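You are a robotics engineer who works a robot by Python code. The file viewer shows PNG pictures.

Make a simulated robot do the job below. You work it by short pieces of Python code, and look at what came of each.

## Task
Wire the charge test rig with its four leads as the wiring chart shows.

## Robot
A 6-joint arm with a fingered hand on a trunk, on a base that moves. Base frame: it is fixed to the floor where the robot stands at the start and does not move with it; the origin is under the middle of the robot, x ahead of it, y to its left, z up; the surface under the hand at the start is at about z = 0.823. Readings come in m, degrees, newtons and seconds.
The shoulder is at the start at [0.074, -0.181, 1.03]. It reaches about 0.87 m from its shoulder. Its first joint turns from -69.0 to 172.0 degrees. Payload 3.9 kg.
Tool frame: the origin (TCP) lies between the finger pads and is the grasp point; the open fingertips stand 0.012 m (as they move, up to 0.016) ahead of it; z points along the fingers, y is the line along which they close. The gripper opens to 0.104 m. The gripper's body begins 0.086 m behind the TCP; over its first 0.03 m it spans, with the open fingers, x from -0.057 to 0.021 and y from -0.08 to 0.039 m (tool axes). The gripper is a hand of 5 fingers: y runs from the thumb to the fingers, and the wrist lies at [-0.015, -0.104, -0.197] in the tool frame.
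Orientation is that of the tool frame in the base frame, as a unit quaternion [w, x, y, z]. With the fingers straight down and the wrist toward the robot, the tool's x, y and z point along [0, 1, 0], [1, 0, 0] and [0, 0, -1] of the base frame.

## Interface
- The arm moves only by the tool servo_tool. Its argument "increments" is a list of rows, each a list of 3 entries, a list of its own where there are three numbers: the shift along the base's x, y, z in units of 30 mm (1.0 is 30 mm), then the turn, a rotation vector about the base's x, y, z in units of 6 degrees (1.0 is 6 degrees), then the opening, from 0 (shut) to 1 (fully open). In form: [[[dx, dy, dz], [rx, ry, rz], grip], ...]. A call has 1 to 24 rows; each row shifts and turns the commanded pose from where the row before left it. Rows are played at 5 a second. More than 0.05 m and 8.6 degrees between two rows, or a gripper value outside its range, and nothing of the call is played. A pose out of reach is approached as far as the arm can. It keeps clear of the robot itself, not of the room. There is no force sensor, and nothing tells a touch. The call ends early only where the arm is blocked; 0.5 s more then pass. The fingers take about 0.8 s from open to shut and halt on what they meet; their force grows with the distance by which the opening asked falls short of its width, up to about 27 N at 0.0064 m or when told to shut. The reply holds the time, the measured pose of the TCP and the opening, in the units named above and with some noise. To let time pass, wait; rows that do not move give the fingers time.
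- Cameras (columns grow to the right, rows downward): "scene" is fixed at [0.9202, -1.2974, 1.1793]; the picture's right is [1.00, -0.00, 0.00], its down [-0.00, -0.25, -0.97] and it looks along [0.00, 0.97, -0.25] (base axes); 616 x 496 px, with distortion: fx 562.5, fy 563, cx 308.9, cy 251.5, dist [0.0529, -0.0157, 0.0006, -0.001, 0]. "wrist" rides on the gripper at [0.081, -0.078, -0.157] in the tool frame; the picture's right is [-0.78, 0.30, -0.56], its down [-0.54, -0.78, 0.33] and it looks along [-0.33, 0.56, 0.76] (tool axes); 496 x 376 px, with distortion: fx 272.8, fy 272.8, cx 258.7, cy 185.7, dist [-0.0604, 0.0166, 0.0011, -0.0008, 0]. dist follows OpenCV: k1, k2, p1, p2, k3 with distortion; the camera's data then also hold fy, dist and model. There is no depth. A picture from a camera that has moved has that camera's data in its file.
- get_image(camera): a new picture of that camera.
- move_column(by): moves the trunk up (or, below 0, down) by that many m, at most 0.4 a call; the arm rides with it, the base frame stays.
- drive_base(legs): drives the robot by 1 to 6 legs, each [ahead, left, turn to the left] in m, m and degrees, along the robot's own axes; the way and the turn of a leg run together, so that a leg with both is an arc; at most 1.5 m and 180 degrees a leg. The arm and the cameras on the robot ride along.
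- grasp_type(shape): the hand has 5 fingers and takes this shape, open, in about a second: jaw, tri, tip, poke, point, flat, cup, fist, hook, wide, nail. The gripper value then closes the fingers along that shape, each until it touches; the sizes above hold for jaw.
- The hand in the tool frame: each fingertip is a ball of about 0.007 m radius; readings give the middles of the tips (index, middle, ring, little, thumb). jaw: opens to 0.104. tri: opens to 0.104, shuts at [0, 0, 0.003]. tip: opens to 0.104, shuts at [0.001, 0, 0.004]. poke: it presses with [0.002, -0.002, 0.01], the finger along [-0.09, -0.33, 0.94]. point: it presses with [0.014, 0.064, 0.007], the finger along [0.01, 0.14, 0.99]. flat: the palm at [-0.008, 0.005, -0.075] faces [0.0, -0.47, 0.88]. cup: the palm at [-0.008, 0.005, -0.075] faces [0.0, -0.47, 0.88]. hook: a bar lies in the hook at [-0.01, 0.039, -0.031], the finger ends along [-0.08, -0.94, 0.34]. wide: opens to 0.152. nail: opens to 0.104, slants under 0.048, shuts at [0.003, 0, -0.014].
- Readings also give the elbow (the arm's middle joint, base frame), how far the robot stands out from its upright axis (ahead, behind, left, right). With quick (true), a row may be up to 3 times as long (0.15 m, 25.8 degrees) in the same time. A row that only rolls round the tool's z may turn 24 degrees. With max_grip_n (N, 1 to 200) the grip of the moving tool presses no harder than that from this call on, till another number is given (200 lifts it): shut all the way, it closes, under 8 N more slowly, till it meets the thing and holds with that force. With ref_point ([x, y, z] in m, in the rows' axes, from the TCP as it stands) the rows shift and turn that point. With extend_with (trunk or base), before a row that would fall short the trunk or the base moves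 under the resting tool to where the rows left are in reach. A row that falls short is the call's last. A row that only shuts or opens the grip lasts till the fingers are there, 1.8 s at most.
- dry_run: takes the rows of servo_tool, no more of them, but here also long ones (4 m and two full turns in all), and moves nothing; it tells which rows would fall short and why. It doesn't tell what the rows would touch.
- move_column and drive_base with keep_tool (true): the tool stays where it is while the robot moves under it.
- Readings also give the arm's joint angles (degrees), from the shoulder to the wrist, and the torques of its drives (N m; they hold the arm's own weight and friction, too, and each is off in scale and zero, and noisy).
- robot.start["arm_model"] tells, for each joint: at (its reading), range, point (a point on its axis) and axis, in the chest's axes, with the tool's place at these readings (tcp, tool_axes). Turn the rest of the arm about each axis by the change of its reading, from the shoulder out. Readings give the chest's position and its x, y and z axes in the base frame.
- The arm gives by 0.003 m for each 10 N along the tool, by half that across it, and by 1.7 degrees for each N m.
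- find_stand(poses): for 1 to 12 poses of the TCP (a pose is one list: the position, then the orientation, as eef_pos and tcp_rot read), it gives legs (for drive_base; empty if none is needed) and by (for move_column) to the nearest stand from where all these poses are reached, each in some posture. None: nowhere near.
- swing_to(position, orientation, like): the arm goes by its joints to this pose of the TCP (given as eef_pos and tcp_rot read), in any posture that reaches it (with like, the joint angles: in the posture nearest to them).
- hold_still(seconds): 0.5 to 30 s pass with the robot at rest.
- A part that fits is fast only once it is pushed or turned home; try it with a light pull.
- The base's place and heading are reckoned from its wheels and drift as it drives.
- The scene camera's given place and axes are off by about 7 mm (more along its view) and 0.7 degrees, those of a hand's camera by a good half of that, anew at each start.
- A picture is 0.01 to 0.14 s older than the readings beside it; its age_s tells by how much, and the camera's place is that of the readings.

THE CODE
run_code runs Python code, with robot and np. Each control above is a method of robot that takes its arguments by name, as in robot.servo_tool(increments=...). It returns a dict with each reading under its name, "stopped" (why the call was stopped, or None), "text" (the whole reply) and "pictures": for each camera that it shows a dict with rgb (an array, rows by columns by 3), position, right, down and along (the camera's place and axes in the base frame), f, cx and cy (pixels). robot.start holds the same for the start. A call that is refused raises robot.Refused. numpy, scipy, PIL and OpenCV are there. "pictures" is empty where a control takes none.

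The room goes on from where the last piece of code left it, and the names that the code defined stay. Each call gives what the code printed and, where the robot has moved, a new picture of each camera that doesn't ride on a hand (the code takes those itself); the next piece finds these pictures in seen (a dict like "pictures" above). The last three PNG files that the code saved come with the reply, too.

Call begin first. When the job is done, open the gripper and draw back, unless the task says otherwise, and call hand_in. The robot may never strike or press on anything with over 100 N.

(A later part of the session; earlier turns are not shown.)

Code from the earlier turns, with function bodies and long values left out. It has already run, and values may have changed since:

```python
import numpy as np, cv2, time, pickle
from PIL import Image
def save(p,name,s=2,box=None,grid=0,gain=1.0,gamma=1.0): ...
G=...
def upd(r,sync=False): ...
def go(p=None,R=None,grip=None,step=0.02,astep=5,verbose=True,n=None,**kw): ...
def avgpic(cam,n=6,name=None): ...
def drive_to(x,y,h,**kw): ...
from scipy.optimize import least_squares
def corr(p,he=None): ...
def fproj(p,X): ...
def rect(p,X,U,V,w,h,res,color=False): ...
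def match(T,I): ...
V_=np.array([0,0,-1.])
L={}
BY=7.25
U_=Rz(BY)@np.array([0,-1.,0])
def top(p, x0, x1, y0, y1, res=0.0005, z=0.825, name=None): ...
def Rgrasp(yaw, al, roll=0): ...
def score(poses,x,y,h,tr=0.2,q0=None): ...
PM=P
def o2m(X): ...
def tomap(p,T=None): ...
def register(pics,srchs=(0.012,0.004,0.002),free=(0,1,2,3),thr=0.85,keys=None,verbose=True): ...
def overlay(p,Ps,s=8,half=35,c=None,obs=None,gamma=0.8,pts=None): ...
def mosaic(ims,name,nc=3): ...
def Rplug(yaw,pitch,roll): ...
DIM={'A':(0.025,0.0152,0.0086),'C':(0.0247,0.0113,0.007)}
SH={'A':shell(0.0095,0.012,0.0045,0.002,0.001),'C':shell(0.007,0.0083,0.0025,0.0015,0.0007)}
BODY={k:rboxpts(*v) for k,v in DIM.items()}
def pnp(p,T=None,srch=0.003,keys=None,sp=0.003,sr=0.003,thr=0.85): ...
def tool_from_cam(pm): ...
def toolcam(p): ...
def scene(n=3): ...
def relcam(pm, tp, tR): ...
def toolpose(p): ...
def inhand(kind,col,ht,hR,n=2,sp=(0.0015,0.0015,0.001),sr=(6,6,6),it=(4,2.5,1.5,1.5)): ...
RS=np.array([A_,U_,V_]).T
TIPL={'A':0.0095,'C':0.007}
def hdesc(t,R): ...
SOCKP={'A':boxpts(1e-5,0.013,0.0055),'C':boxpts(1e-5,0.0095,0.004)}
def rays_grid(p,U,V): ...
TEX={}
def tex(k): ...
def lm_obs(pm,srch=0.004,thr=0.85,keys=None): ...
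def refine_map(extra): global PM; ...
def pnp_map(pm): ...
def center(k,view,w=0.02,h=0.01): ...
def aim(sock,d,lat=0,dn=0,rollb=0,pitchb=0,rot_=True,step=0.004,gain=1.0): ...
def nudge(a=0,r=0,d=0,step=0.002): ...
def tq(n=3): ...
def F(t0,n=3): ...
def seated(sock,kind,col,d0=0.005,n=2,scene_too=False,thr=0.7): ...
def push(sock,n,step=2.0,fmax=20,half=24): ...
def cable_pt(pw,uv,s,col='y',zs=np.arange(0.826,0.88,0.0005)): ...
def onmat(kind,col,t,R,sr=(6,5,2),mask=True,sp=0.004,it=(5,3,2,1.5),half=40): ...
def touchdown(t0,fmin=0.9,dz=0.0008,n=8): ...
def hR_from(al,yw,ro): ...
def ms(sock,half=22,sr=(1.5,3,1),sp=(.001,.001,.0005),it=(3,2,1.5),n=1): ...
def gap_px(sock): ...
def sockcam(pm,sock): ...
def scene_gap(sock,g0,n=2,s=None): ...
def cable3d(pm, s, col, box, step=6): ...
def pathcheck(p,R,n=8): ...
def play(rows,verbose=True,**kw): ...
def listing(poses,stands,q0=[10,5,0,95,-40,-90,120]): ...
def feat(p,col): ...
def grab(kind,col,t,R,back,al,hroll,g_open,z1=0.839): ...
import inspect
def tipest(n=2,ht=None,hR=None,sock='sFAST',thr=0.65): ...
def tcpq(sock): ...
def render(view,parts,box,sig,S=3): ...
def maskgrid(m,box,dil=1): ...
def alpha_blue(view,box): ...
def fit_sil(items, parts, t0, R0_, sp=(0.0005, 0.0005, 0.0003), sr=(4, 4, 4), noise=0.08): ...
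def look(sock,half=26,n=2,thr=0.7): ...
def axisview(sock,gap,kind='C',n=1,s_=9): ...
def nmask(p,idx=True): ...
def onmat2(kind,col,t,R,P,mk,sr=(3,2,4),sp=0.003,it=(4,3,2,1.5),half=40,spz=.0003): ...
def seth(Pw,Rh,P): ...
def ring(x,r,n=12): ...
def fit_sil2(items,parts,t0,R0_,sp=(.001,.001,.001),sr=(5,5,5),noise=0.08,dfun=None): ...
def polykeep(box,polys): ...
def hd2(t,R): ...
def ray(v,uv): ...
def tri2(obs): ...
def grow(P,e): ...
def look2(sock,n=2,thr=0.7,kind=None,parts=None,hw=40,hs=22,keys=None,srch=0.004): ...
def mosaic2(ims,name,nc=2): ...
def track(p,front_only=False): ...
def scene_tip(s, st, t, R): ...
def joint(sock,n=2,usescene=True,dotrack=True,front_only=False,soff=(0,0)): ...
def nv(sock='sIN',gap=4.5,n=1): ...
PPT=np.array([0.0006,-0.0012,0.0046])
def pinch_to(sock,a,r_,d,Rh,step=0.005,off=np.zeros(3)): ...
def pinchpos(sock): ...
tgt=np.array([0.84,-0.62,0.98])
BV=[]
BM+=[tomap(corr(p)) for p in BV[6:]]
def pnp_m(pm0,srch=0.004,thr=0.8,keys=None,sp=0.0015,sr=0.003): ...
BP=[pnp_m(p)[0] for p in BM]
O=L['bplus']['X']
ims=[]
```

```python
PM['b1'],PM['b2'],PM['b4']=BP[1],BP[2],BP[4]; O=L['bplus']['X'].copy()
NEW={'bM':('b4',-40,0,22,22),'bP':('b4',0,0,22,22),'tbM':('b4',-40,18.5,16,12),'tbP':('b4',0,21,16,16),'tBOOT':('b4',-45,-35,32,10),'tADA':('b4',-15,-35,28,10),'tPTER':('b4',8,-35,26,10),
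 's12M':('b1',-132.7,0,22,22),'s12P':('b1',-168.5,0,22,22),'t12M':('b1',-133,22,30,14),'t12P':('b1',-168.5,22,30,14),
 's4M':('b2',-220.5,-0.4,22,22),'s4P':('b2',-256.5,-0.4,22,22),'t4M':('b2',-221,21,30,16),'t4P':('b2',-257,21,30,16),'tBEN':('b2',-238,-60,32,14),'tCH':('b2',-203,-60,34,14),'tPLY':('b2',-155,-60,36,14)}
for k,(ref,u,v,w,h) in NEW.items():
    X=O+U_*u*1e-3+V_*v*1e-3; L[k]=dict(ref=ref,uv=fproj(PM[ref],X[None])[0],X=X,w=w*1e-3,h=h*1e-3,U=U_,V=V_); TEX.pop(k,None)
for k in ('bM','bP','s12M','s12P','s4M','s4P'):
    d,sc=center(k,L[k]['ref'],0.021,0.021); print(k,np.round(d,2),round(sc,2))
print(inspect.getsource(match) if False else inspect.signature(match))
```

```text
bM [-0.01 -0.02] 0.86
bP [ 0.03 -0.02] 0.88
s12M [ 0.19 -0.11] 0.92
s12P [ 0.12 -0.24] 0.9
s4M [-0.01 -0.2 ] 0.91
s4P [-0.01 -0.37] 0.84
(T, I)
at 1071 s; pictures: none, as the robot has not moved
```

```python
SK=('bM','bP','s12M','s12P','s4M','s4P')
for k in SK:
    d,sc=center(k,L[k]['ref'],0.021,0.021); L[k]['X']=L[k]['X']+(U_*d[0]+V_*d[1])*1e-3; TEX.pop(k,None); print(k,np.round(center(k,L[k]['ref'],0.021,0.021)[0],2),end='; ')
L.pop('bplus'); TEX.pop('bplus',None)
for it in range(2):
    cur=[pnp_m(p,thr=0.8)[0] for p in BM] if it==0 else cur
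    obs=[lm_obs(p,0.0025,0.8) for p in cur]; ks=list(NEW); X0=np.array([L[k]['X'] for k in ks])
    def un(x): return X0+x[:3*len(ks)].reshape(-1,3),x[3*len(ks):].reshape(-1,6)
    def f(x):
        Xs,dv=un(x); r=[]
        for i,oo in enumerate(obs):
            Xi=np.array([Xs[ks.index(o[0])] if o[0] in ks else L[o[0]]['X'] for o in oo])
            r+=[((fproj(corr(BM[i],dv[i]),Xi)-np.array([o[1] for o in oo]))/0.1).ravel(),dv[i,:3]/0.0015,dv[i,3:]/0.003]
        r.append((Xs-X0).ravel()/0.005); return np.concatenate(r)
    s_=least_squares(f,np.zeros(3*len(ks)+6*len(BM)),loss='soft_l1',x_scale=0.001,max_nfev=30); Xs,dv=un(s_.x)
    cur=[corr(BM[i],dv[i]) for i in range(len(BM))]
    for k,X in zip(ks,Xs): L[k]['X']=X; TEX.pop(k,None)
    PM['b1'],PM['b2'],PM['b4']=cur[1],cur[2],cur[4]
    print('\nmed px',np.median(np.abs(s_.fun))*0.1,[len(o) for o in obs])
for k in ks: print(k,np.round(RS.T@(L[k]['X']-O)*1e3,2),np.round(center(k,L[k]['ref'],0.021,0.021)[0],2) if k in SK else '',np.round(L[k]['X'],4) if k in SK else '')
```

```text
bM [ 0. -0.]; bP [ 0. -0.]; s12M [ 0. -0.]; s12P [ 0. -0.]; s4M [-0. -0.]; s4P [ 0.   -0.01]; 
med px 0.022816568203793963 [19, 15, 14, 23, 10, 17, 17, 19, 24]

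med px 0.022140267389758606 [19, 15, 14, 23, 10, 17, 17, 19, 24]
bM [  0.34 -40.13   0.09] [-0.06  0.19] [ 0.935  -0.3578  0.8688]
bP [0.39 0.06 0.27] [-0.02  0.06] [ 0.9401 -0.3977  0.8687]
tbM [  0.38 -39.93  18.87]  
tbP [ 0.23 -0.11 21.06]  
tBOOT [  0.35 -45.18 -34.75]  
tADA [  0.4  -15.02 -34.67]  
tPTER [  0.38   8.05 -34.68]  
s12M [   0.35 -133.36    0.04] [0.01 0.07] [ 0.9232 -0.2653  0.8689]
s12P [   0.35 -169.52    0.  ] [ 0.03 -0.05] [ 0.9186 -0.2295  0.8689]
t12M [   0.4  -133.88   22.41]  
t12P [   0.34 -169.66   22.45]  
s4M [   0.28 -221.77   -0.1 ] [0.05 0.04] [ 0.912  -0.1777  0.869 ]
s4P [   0.37 -257.96   -0.1 ] [-0.01 -0.02] [ 0.9075 -0.1417  0.869 ]
t4M [   0.35 -222.21   21.78]  
t4P [   0.28 -258.47   21.72]  
tBEN [   0.4  -239.34  -59.68]  
tCH [   0.37 -204.08  -59.76]  
tPLY [   0.36 -155.78  -59.72]
at 1071 s; pictures: none, as the robot has not moved
```

```python
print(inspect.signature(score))
ps=[(np.array([0.575,0.255,0.834]),Rgrasp(90,34,0)),(np.array([0.60,0.22,0.98]),Rgrasp(90,30,0)),(np.array([0.537,0.25,0.834]),Rgrasp(90,34,0))]
for x in (0.02,0.08,0.14):
    for y in (0.22,0.30):
        for h in (10,25):
            print(x,y,h,score(ps,x,y,h,0.2,[10,20,0,110,10,-70,50])[1])
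print(G.r['stands out'])
```

```text
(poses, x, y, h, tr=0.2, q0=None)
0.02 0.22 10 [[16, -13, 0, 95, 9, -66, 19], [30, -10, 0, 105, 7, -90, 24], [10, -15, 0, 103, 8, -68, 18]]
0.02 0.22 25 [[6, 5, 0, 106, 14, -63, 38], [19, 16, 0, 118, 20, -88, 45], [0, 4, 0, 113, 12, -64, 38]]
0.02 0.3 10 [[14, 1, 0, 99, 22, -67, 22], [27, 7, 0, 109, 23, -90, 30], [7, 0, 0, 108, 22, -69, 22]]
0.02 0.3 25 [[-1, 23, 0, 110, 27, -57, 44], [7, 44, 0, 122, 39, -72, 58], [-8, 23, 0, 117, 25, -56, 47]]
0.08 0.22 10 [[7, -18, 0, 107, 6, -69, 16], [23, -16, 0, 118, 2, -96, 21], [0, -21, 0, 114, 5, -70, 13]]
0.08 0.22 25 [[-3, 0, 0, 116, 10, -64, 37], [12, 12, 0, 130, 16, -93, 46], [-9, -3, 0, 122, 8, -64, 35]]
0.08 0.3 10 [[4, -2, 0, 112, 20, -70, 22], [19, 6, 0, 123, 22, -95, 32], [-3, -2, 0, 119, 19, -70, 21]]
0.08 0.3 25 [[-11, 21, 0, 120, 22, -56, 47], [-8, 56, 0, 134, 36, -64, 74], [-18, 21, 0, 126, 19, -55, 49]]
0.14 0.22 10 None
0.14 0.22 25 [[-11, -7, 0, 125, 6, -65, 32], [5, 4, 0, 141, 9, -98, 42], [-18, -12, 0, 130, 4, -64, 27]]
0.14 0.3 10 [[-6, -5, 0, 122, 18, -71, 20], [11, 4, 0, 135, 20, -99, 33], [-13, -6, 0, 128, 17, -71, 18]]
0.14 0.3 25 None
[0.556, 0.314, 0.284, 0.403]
at 1071 s; pictures: none, as the robot has not moved
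```

```python
go([0.78,-0.13,1.0],Rgrasp(55,30,0),verbose=False)
drive_to(0.04,0.26,22); print(G.cp)
P,Rr=[0.56,0.17,0.96],Rgrasp(90,25,0); o=pathcheck(P,Rr)
go(P,Rr,verbose=False); p=avgpic('wrist',3); save(p,'w.png',2)
top(corr(p),0.45,0.85,0.0,0.52,0.0005,0.827,'t.png')
s=scene(3); save(s,'s.png',8,[150,215,290,275],gamma=.8)
```

```text
base [0.046, 0.2437, 22.1] None []
t 1075.6 pos [0.6529 0.1104 1.0028] err mm [0. 0. 0.] deg [0. 0. 0.] w 0.0271 q [14.6, 31.2, 0.0, 121.2, 14.0, -88.7, 72.0] stop None
[0.6529 0.1104 1.0028]
min [  3.  31. 122.  16. -87.  52.   0.] max [ 13.  33. 132.  27. -84.  70.   0.]
at 1077 s; pictures: scene, w.png, t.png, s.png
```

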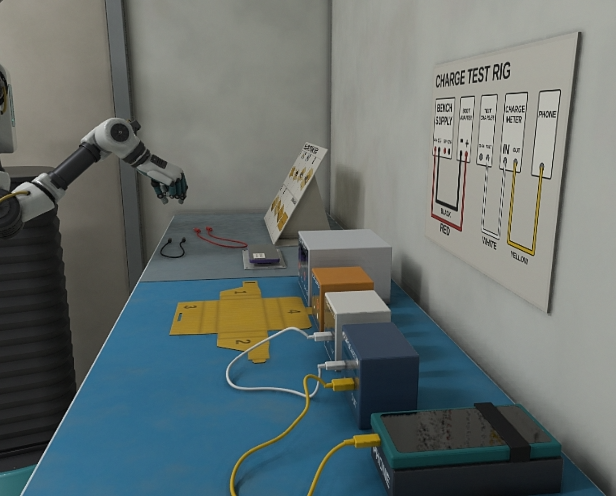

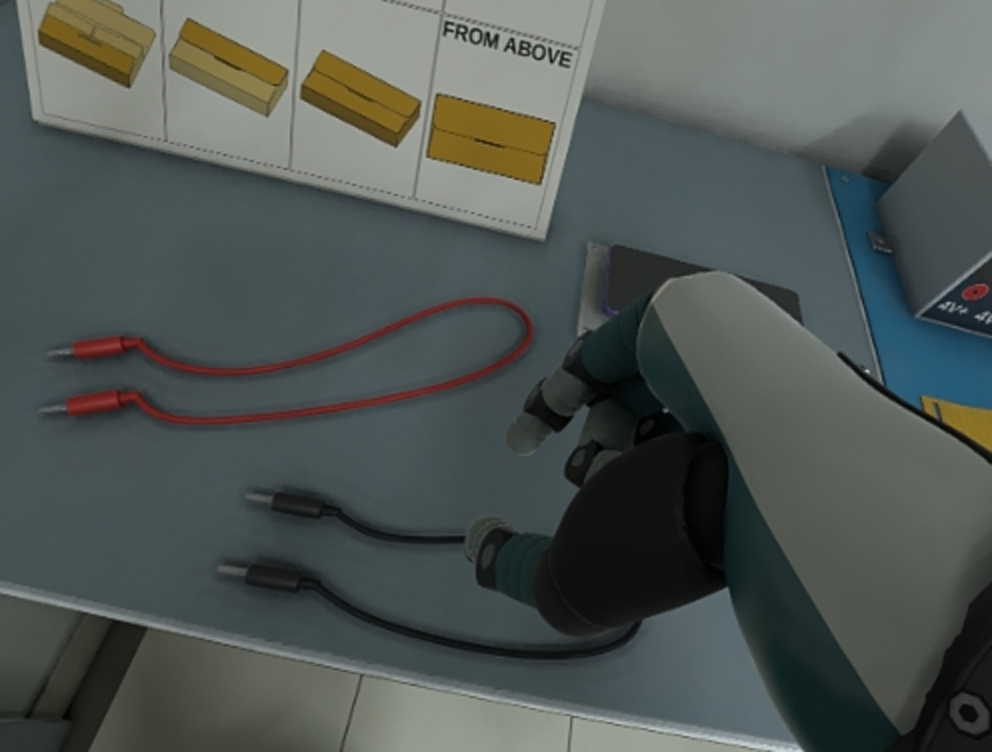

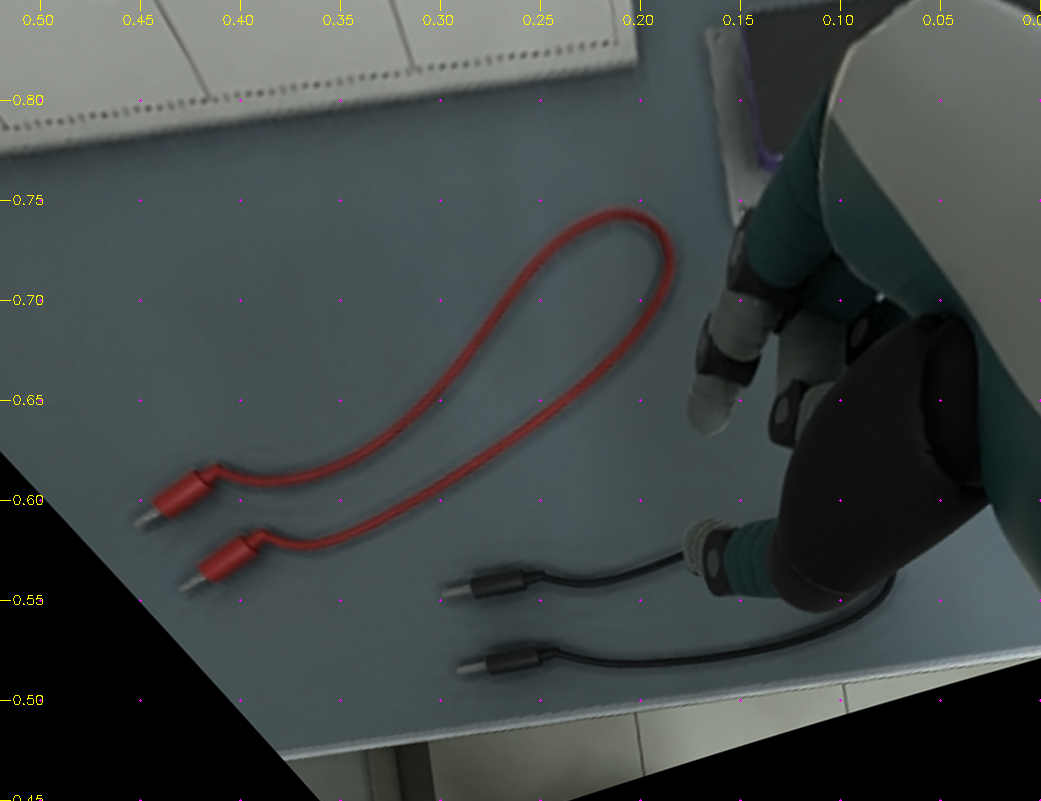

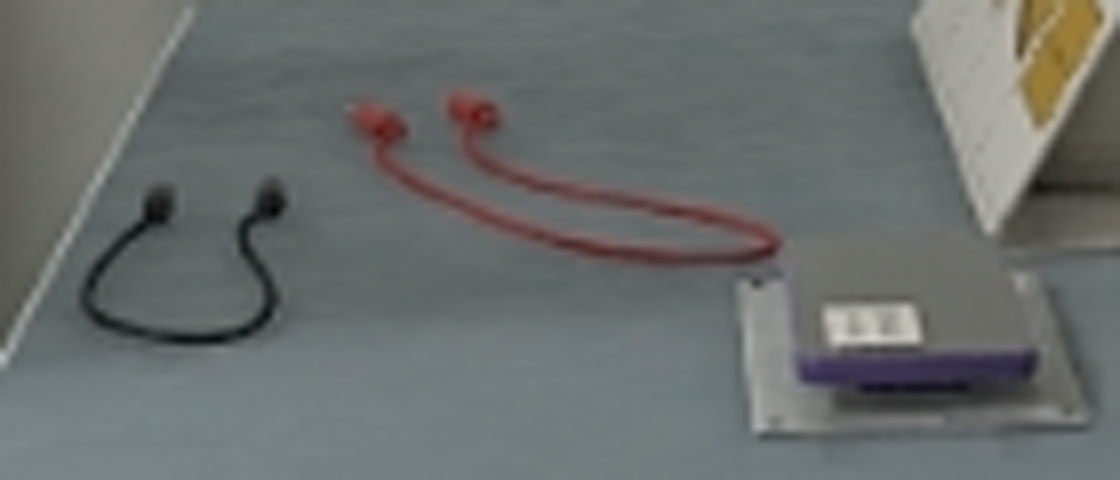

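```python
Rr=Rgrasp(98,34,0); CV=[p]
for P in ([0.515,0.235,0.875],[0.521,0.262,0.858]):
    o=pathcheck(P,Rr); go(P,Rr,grip=0.22,verbose=False); CV.append(avgpic('wrist',3))
a=top(corr(CV[1]),0.50,0.58,0.23,0.31,0.0001,0.827,None); b=top(corr(CV[2]),0.50,0.58,0.23,0.31,0.0001,0.827,None)
Image.fromarray((255*(np.hstack([a,b])/255.)**0.6).astype(np.uint8)).save('t.png')
save(CV[2],'w.png',10,[200,205,300,275],gamma=.55)
```

```text
min [ -6.  14. 127.  25. -83.  36.   0.] max [  2.  28. 132.  26. -71.  50.   0.]
min [ -5.   6. 122.  21. -71.  30.   0.] max [ -3.  13. 126.  26. -71.  35.   0.]
at 1080 s; pictures: scene, t.png, w.png
```

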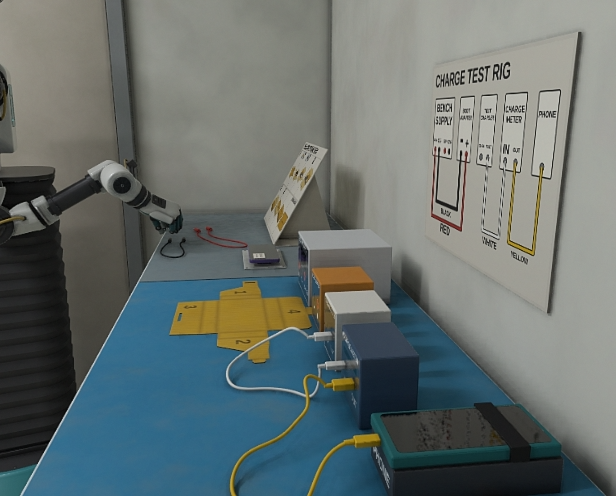

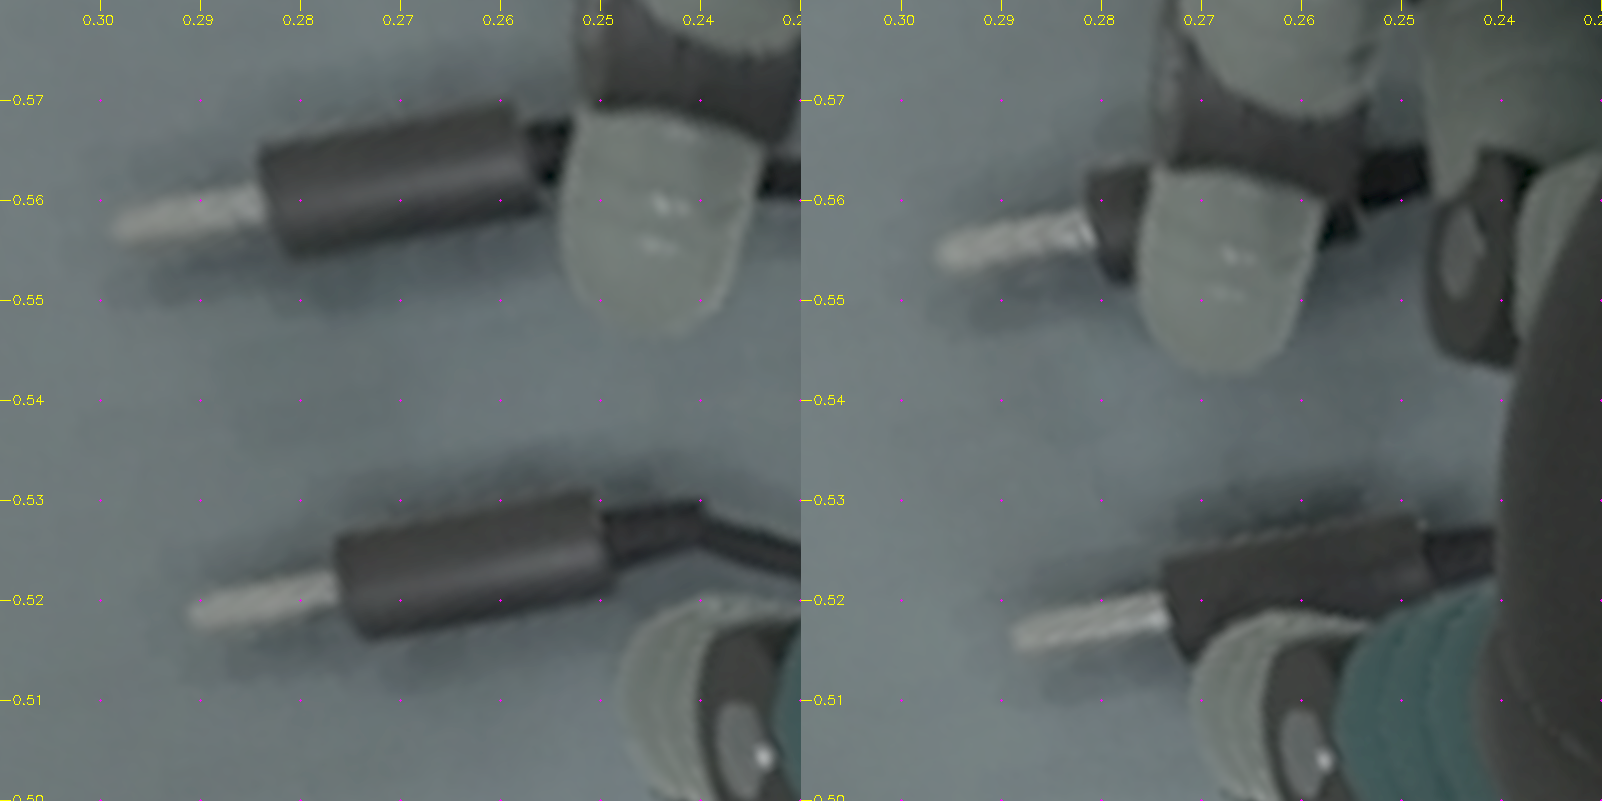

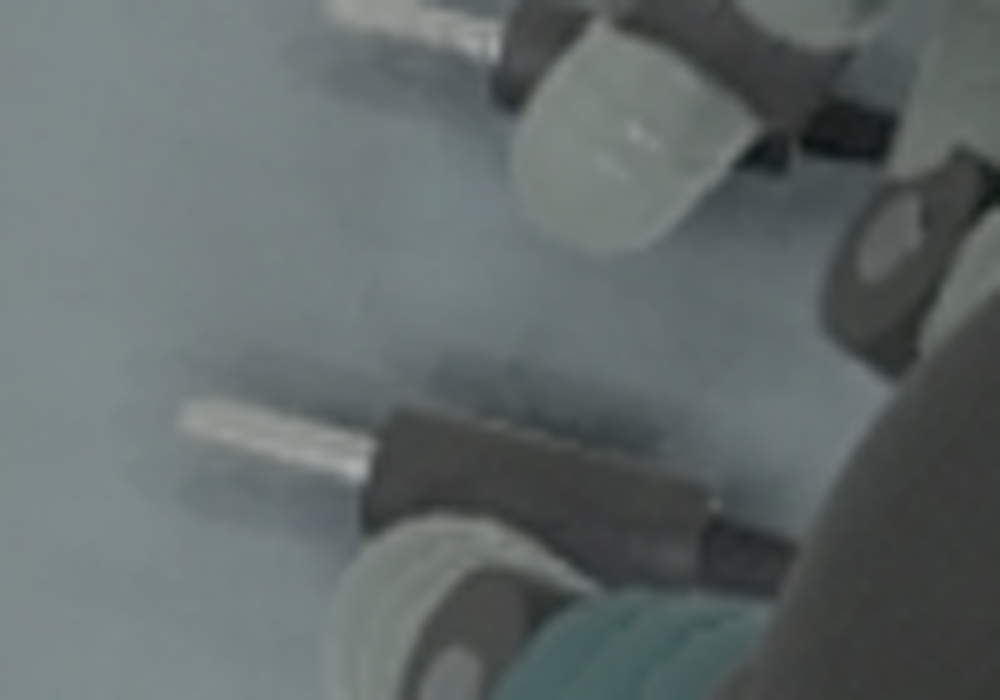

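```python
BODY['B']=np.r_[ring(0,0.005,24),ring(-0.026,0.005,24)]; SH['B']=np.r_[ring(0,0.002),ring(0.0148,0.002),ring(0.016,0.0011)]; TIPL['B']=0.016; DIM['B']=(0.026,0.01,0.01); SOCKP['B']=ring(0,0.0022,16)
BOOTB=np.r_[ring(-0.026,0.003),ring(-0.036,0.002)]
G.kind='B'; G.col='k'
t=np.array([0.519,0.2735,0.827]); R=Rplug(99,0,90)
t,R,ims=grab('B','k',t,R,0.0165,35,0,0.2,z1=0.8375)
mosaic(ims,'m.png',2); print(np.array(G.r['fingertips'])[[0,4]].ravel()*1e3)
```

```text
plug [0.5189 0.2728 0.8269] [100.    0.3  89.5] pinch rel plug mm [-13.1  27.3   0. ] tcp z 0.8567
plug [0.5184 0.2761 0.8269] [101.4   0.5  89.8] pinch rel plug mm [-15.5   7.4  -1.9] tcp z 0.8368
z cmd 0.8367 read 0.8364 [ 0.3 -0.3  0.3]
z cmd 0.8359 read 0.8364 [ 0.7  0.3 -0.3]
z cmd 0.8351 read 0.8362 [-0.1 -0.  -1.9]
plug [0.5189 0.2743 0.8269] [101.3   1.3  89.9] pinch rel plug mm [-16.    4.8   0. ] tcp z 0.8345
in tool [10.6  -1.58 16.63] alpha 36.3 yaw -1.3 roll -0.1
[  0.5  18.    4.2   0.  -17.4   2.7]
at 1088 s; pictures: scene, m.png
```

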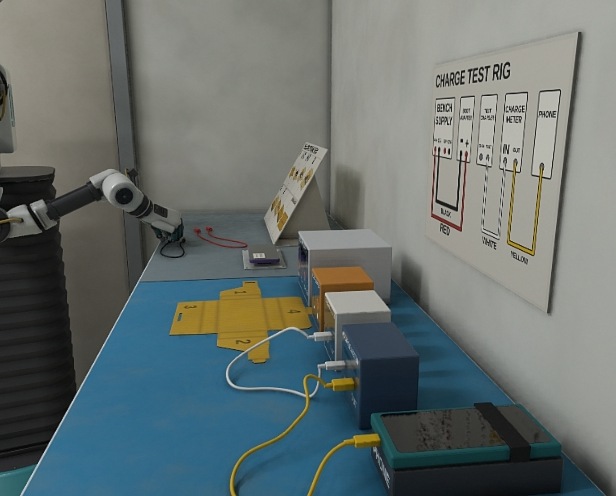

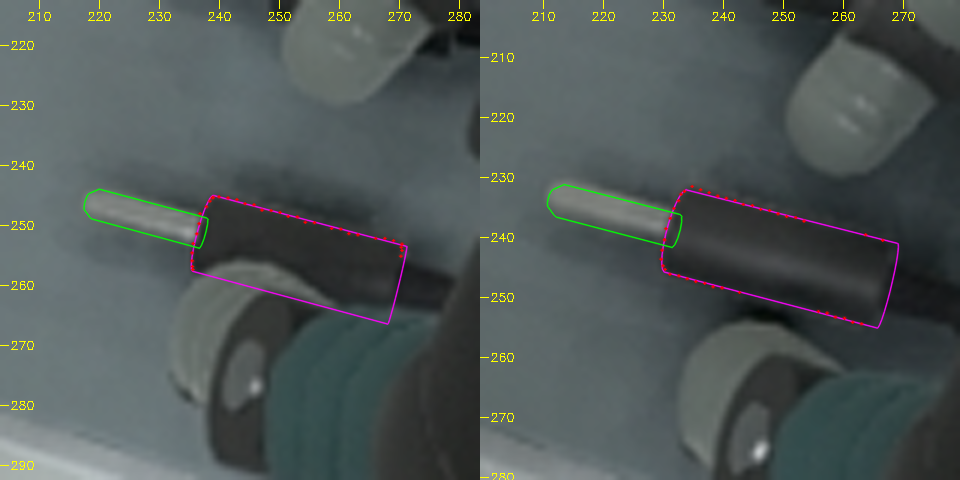

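```python
go(G.cp+[0,0,-0.0006],verbose=False)
go(G.cp,grip=0.0,max_grip_n=4,verbose=False)
G.ht=np.array([11.3,-2.2,15.4])*1e-3
def inh(n=2,sp=(.001,.001,.0001),sr=(.1,2,2)):
    G.ht,G.hR,p,im=inhand('B',G.col,G.ht,G.hR,n=n,sp=sp,sr=sr,it=(3,2,1.5)); return im
ims=[inh()]
go(G.cp+[0,0,0.015],step=0.004,verbose=False); ims.append(inh())
upd(robot.hold_still(seconds=4)); ims.append(inh())
mosaic(ims,'m.png',3)
```

```text
in tool [11.34 -2.38 15.39] alpha 36.8 yaw -1.2 roll -0.1 tips [  0.8  10.2   4.    0.7 -11.5   3.1] 0.0076
in tool [10.65 -2.59 15.39] alpha 37.3 yaw -2.2 roll -0.1 tips [  0.8  10.2   4.    0.7 -11.5   3.1] 0.0073
in tool [11.3  -1.84 15.38] alpha 36.8 yaw 1.3 roll -0.1 tips [  0.8  10.2   4.    2.8 -10.9   2.7] 0.007
at 1095 s; pictures: scene, m.png
```

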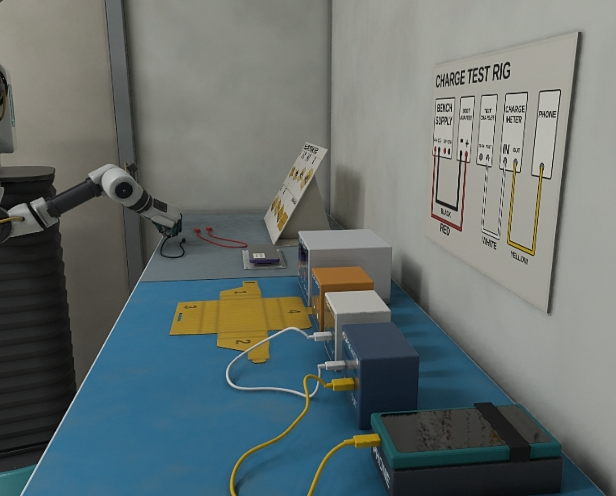

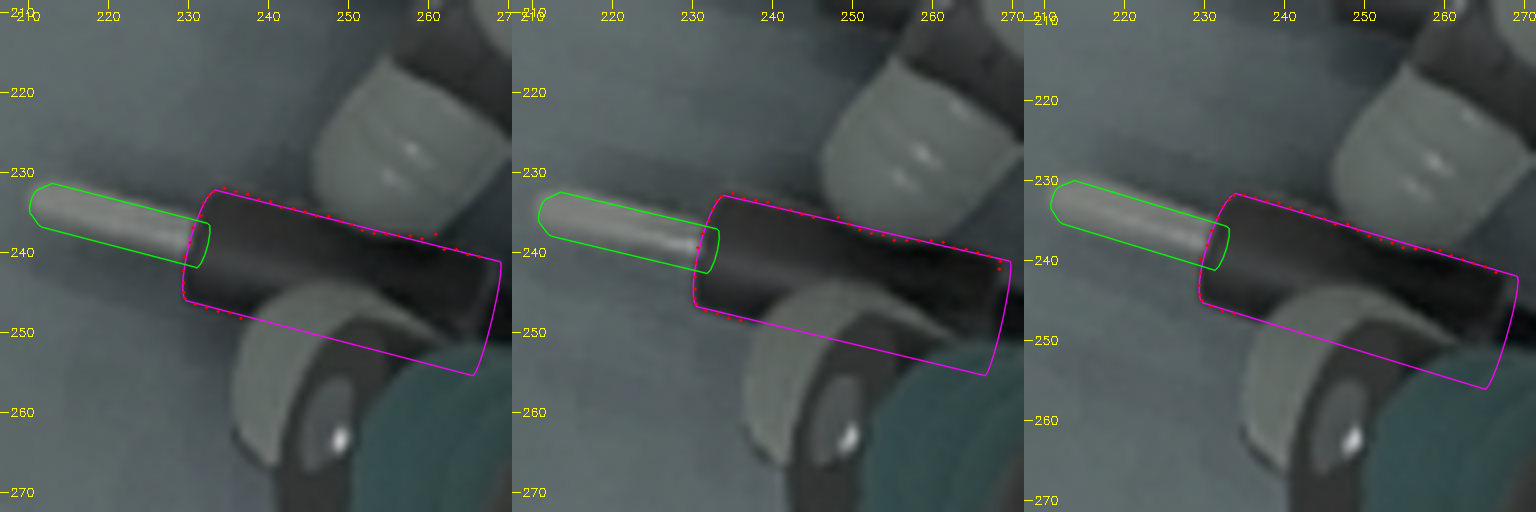

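```python
go(G.cp,grip=0.0,max_grip_n=5,verbose=False)
P,Rr=[0.60,0.21,0.90],Rgrasp(55,36,0); go(G.cp+[0,0,0.03],step=0.01,verbose=False); o=pathcheck(P,Rr); go(P,Rr,step=0.015,verbose=False)
drive_to(0.10,-0.08,12); print(G.cp)
ims=[inh(n=1)]
P,Rr=[0.68,-0.33,0.90],Rgrasp(15,36,0); o=pathcheck(P,Rr); go(P,Rr,step=0.015,verbose=False)
ims.append(inh(n=1)); mosaic(ims,'m.png',2); save(scene(2),'s.png',5,[120,215,320,345],gamma=.8)
```

```text
min [ -2.  -4. 116. -18. -73.  37.   0.] max [  5.   8. 124.  21. -71.  66.   0.]
MSG ["out of reach, approached as far as the arm can: row 9 (row 9: the arm would meet the robot's body; short by 0.009 m and 5.0 degrees)"]
STOPPED/SHORT None
t 1098.2 pos [0.5821 0.2202 0.8945] err mm [-17.9  10.2  -5.5] deg [-0.   0.2 10.6] w 0.0068 q [1.9, -1.3, 0.0, 120.5, -7.9, -71.5, 57.4] stop None
Traceback (most recent call last):
  File "code190", line 2, in <module>
    P,Rr=[0.60,0.21,0.90],Rgrasp(55,36,0); go(G.cp+[0,0,0.03],step=0.01,verbose=False); o=pathcheck(P,Rr); go(P,Rr,step=0.015,verbose=False)
                                                                                                           ~~^^^^^^^^^^^^^^^^^^^^^^^^^^^^^^^
  File "code91", line 6, in play
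    upd(G.r,True); raise RuntimeError('move fell short')
                   ^^^^^^^^^^^^^^^^^^^^^^^^^^^^^^^^^^^^^
RuntimeError: move fell short
at 1098 s; pictures: scene
```

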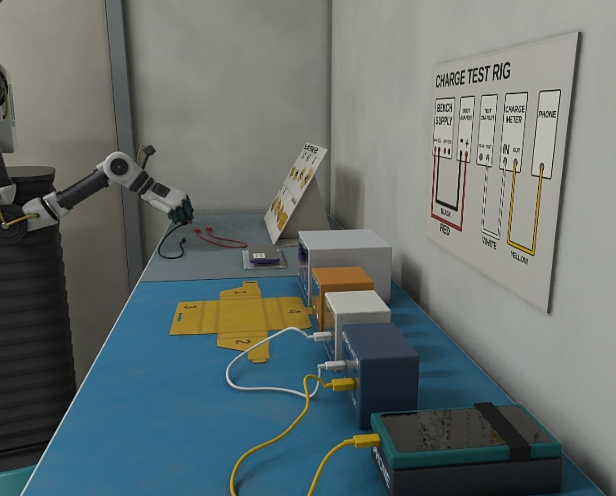

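```python
P,Rr=[0.61,0.10,0.90],Rgrasp(50,36,0); o=pathcheck(P,Rr); go(P,Rr,step=0.015,verbose=False)
drive_to(0.10,-0.06,14); print(G.cp)
ims=[inh(n=1)]
P,Rr=[0.68,-0.33,0.90],Rgrasp(15,36,0); o=pathcheck(P,Rr); go(P,Rr,step=0.015,verbose=False)
ims.append(inh(n=1)); mosaic(ims,'m.png',2); save(scene(2),'s.png',5,[120,215,320,345],gamma=.8)
```

```text
min [ -4.   2. 119.  -7. -71.  61.   0.] max [  1.  23. 120.  -4. -70.  86.   0.]
base [0.0986, -0.0481, 13.6] None []
t 1103.9 pos [ 0.6357 -0.2786  0.8994] err mm [0. 0. 0.] deg [0. 0. 0.] w 0.0067 q [-4.1, 22.5, 0.0, 120.1, -4.5, -70.7, 85.7] stop None
[ 0.6357 -0.2786  0.8994]
in tool [11.83 -1.2  15.39] alpha 32.3 yaw 4.6 roll -0.3 tips [  1.    8.7   3.4   0.7 -11.1   2.2] 0.0067
min [ -2.  16. 104. -22. -80.  87.   0.] max [  9.  21. 118.  -7. -71. 101.   0.]
in tool [11.97 -1.29 15.39] alpha 30.7 yaw 3.7 roll -0.4 tips [  1.    8.7   3.4   0.7 -11.1   2.2] 0.0067
at 1106 s; pictures: scene, m.png, s.png
```

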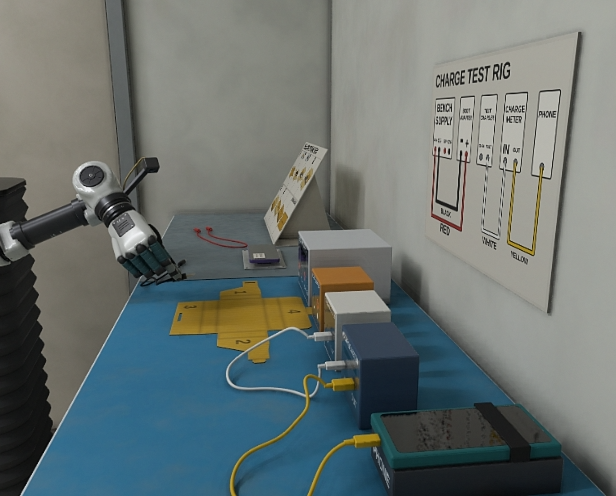

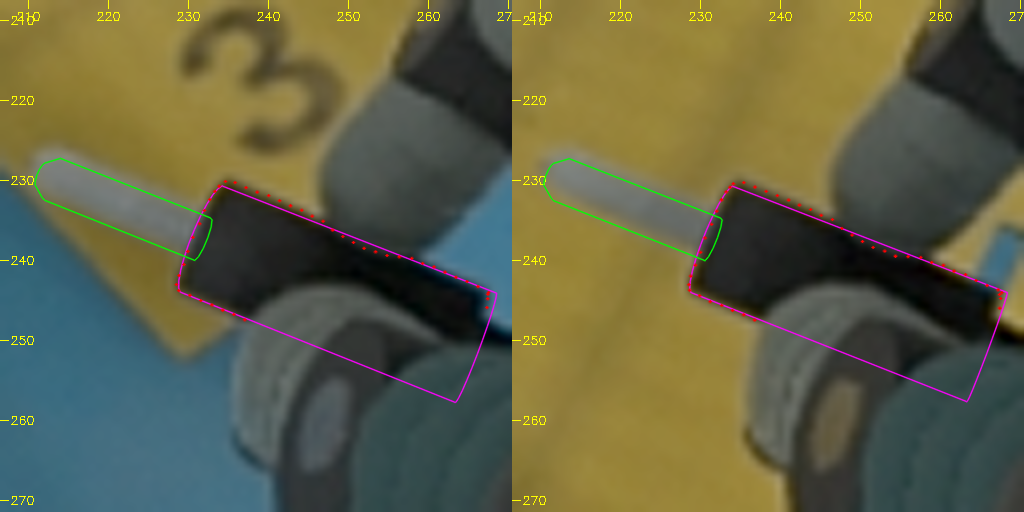

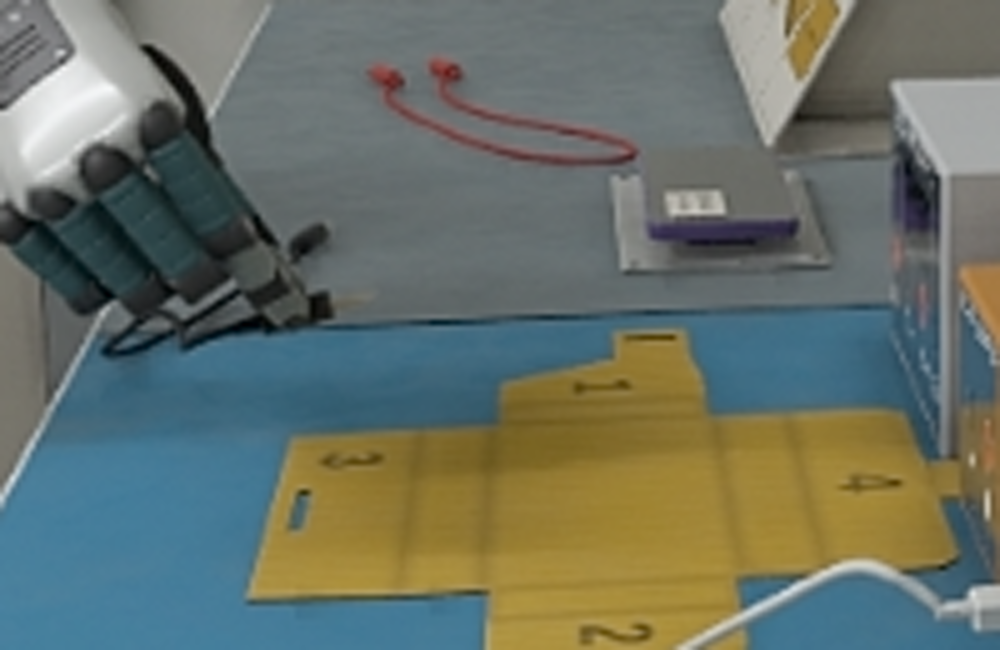

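```python
drive_to(0.215,-0.125,16); print(G.cp)
P,Rr=[0.84,-0.37,0.885],Rgrasp(BY,36,0); o=pathcheck(P,Rr); go(P,Rr,step=0.012,verbose=False)
p=avgpic('wrist',2); register([p],srchs=(0.02,0.005,0.003),thr=0.8,verbose=True); s=scene(3)
pm,ob,dx=pnp(p,srch=0.003,thr=0.75,sp=0.0012,sr=0.002); tp,tR=tool_from_cam(pm); pt=toolcam(p); st=relcam(s,tp,tR)
c=fproj(st,np.zeros((1,3)))[0].astype(int); print(c,np.array(p['tips'])[[0,4]].ravel()*1e3)
save(s,'a.png',20,[c[0]-22,c[1]-14,c[0]+28,c[1]+16],gamma=.7); save(p,'b.png',10,[200,210,290,270],gamma=.6); save(p,'w.png',2)
```

```text
base [0.2132, -0.1239, 16.1] None []
t 1107.9 pos [ 0.8062 -0.3837  0.9002] err mm [0. 0. 0.] deg [0. 0. 0.] w 0.0067 q [8.6, 16.1, 0.0, 105.2, -22.5, -80.1, 101.3] stop None
[ 0.8062 -0.3837  0.9002]
min [ 10.   9.  90. -33. -80. 102.   0.] max [ 18.  15. 103. -24. -79. 109.   0.]
[['sSLOW', 'tSLOW', 'tTEST', 'tIN', 'tCHA', 'tPH', 'bM', 'bP', 'tbM', 'tbP', 'tBOOT', 'tADA', 'tPTER', 's12M', 't12M']] dx mm [4.2148 2.3682 0.7164] yaw 0.021289965600563815 rms px 0.14900056773765605
[['sSLOW', 'tSLOW', 'tTEST', 'tGER', 'tIN', 'tCHA', 'tPH', 'bM', 'bP', 'tbM', 'tbP', 'tBOOT', 'tADA', 'tPTER', 's12M', 't12M']] dx mm [-0.029  -0.0027  0.0165] yaw 0.0034139031150261564 rms px 0.14547538020173134
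[['sSLOW', 'tSLOW', 'tTEST', 'tGER', 'tIN', 'tCHA', 'tPH', 'bM', 'bP', 'tbM', 'tbP', 'tBOOT', 'tADA', 'tPTER', 's12M', 't12M']] dx mm [ 0.0001 -0.0001 -0.0008] yaw -0.00019710310404674278 rms px 0.1455306209894235
[262 287] [  1.    8.7   3.4   0.7 -11.1   2.2]
at 1109 s; pictures: scene, a.png, b.png, w.png
```

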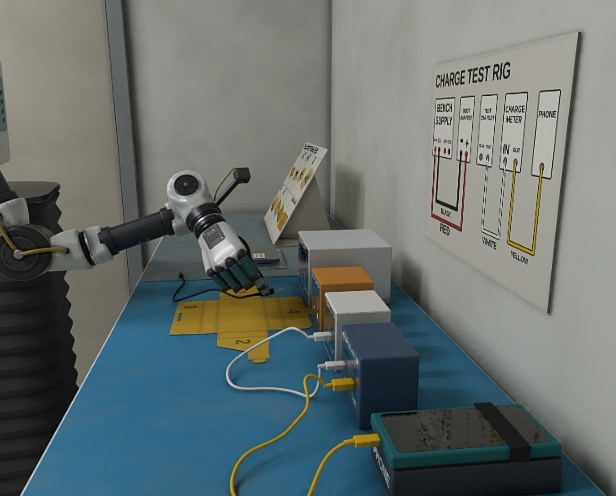

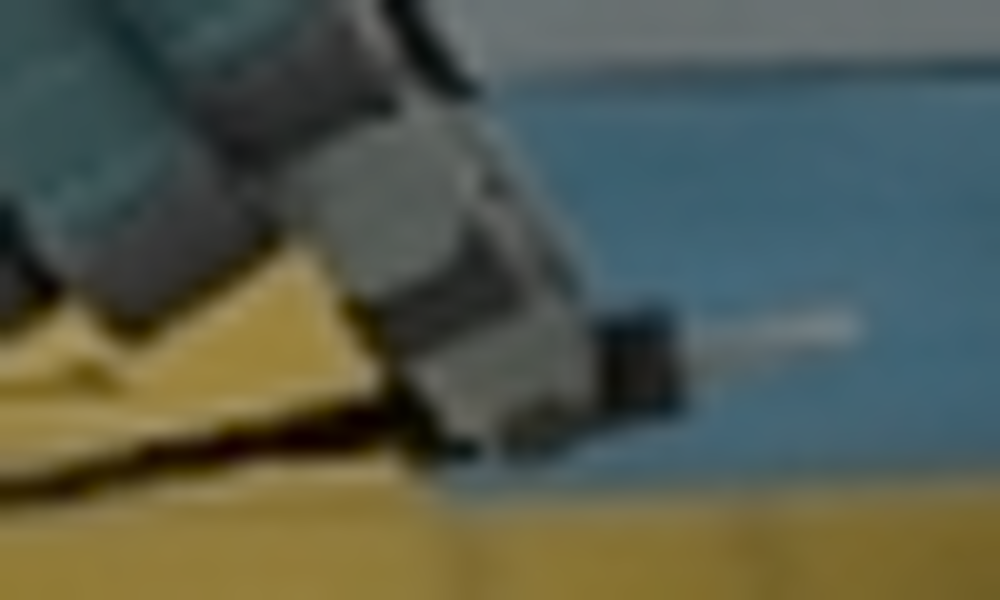

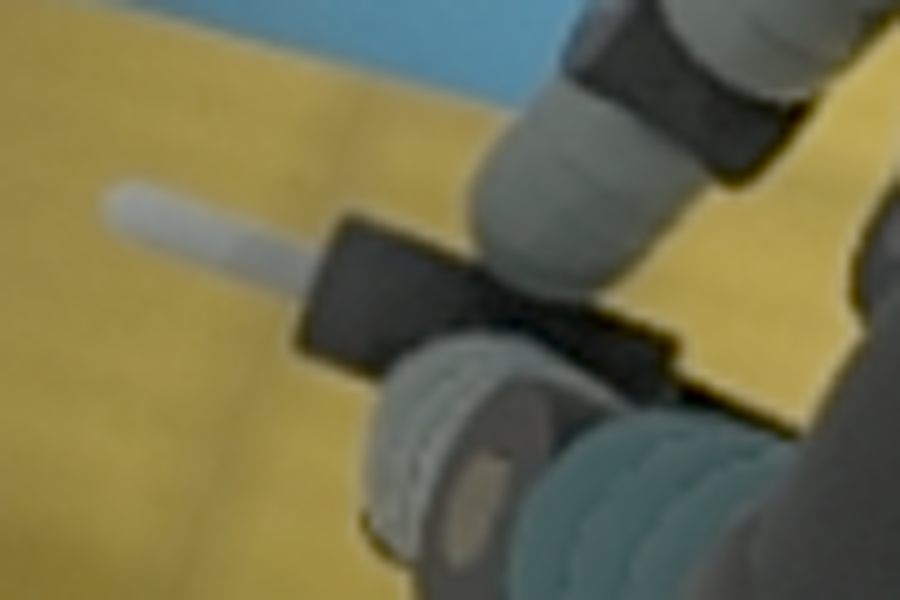

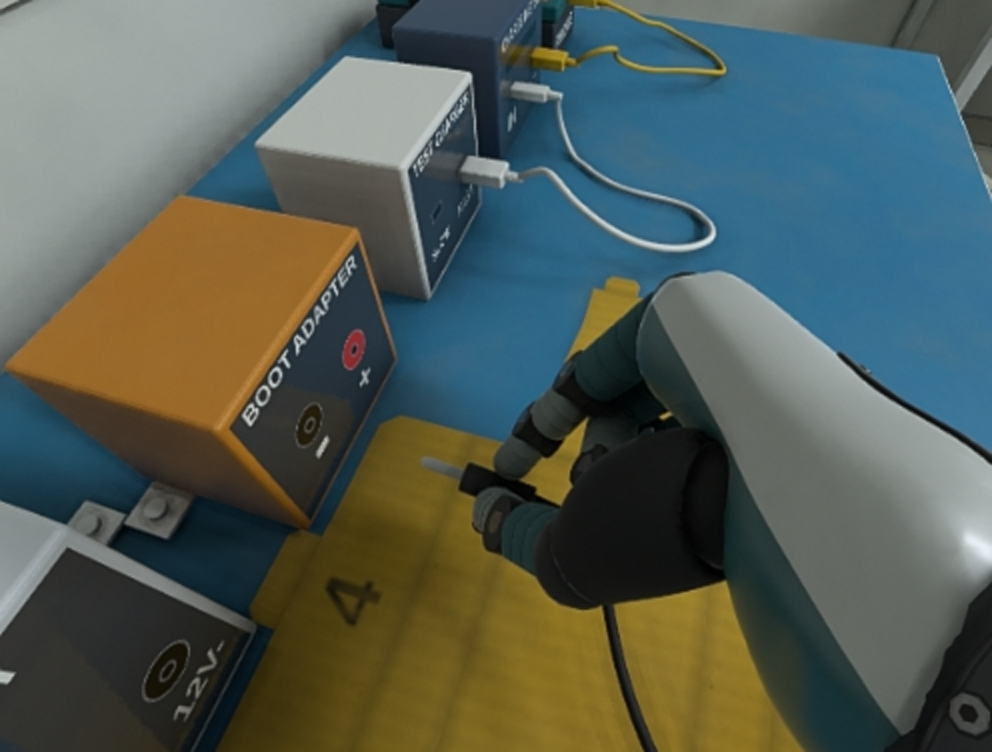

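```python
def axR(al,yw):
    ax=np.array([np.cos(np.radians(al))*np.cos(np.radians(yw)),np.sin(np.radians(yw)),np.sin(np.radians(al))*np.cos(np.radians(yw))]); yy=np.array([0,1.,0]); yy-=ax*(yy@ax); yy/=np.linalg.norm(yy); return np.c_[ax,yy,np.cross(ax,yy)]
def fitpts(obs,t0,al0,yw0,edges=None):
    # obs: (view, place along the plug's axis, pixel, sigma, is_scene)
    def f(x):
        t=x[:3]*1e-3; R=axR(x[3],x[4]); r=[(fproj(v,(t+R[:,0]*a)[None])[0]+(x[5:7] if sc else 0)-uv)/np.array(sg) for v,a,uv,sg,sc in obs]
        return np.concatenate(r+[x[5:7]/0.35])
    s=least_squares(f,np.r_[t0*1e3,al0,yw0,0,0]); print('res',np.round(s.fun,1)); return s.x[:3]*1e-3,axR(s.x[3],s.x[4])
t,R=fitpts([(pt,0.016,(209.6,229.8),(.3,.2),0),(pt,0,(231.7,237.8),(.3,.2),0),(pt,-0.026,(266,250.3),(1,.6),0),(st,0.016,(282.8,288.65),(.4,.2),1),(st,0,(273.5,290.5),(.4,.2),1),(st,-0.036,(251.5,294.9),(3,.5),1)],G.ht,27,0); print(hd2(t,R))
G.ht,G.hR=t,R
def ovB(views,t,R,extra=[]): return [overlay(v,[BODY['B']@R.T+t,SH['B']@R.T+t]+extra,s_,h,c=fproj(v,(t-R[:,0]*0.002)[None])[0],gamma=0.65) for v,s_,h in zip(views,(6,12),(40,20))]
ims=ovB((pt,st),t,R)
def lookB(sock,n=1,thr=0.7,srch=0.004):
    p=avgpic('wrist',n); pm,ob,dx=pnp(p,srch=srch,thr=thr,sp=0.0012,sr=0.002); tp,tR=tool_from_cam(pm); pt=toolcam(p); s=scene(2); st=relcam(s,tp,tR)
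    t,R=G.ht,G.hR; tl=t+R[:,0]*0.016; tip=tR@tl+tp; e=RS.T@(tip-L[sock]['X']); a=RS.T@tR@R[:,0]
    ec=RS.T@(o2m(G.cp+G.cR@tl)-L[sock]['X']); pin=RS.T@(tp+tR@PPT-L[sock]['X'])
    G.st=dict(p=p,pm=pm,tp=tp,tR=tR,e=e,s=s,st=st,pt=pt,tip=tip,ob=ob,pin=pin)
    print('tip',np.round(e*1e3,2),'cmd',np.round(ec*1e3,1),'axis right,down deg',np.round(np.degrees(a[1:]),1),'pinch',np.round(pin*1e3,1),'lm',len(ob),np.round(np.array(p['tips'])[[0,4]].ravel()*1e3,1))
    return ovB((pt,st),t,R,[(SOCKP['B']@RS.T+L[sock]['X']-tp)@tR])
ims+=lookB('bM'); aim('bM',-0.015,0,0,step=0.006); ims+=lookB('bM',n=2)
mosaic2(ims[:2]+ims[4:],'m.png',2); save(G.st['p'],'w.png',2)
```

```text
res [ 1.8  0.6 -1.7 -0.5 -0.4  0.  -0.6 -0.4  0.4  0.1  0.7 -0.   0.1  0.5]
in tool [11.99 -1.41 15.91] alpha 25.1 yaw 0.2 roll 0.0
tip [-54.15  -7.31 -13.63] cmd [-56.5  -8.  -13.2] axis right,down deg [  0.6 -10.5] pinch [-85.7  -7.4 -13.2] lm 17 [  1.    8.7   3.4   0.7 -11.1   2.2]
tip [-15.93   1.49  -0.01] cmd [-17.3  -0.7   0.4] axis right,down deg [ 0.1 -0.1] pinch [-47.1   1.7  -5.4] lm 12 [  1.    8.7   3.4   0.7 -11.1   2.2]
at 1111 s; pictures: scene, m.png, w.png
```

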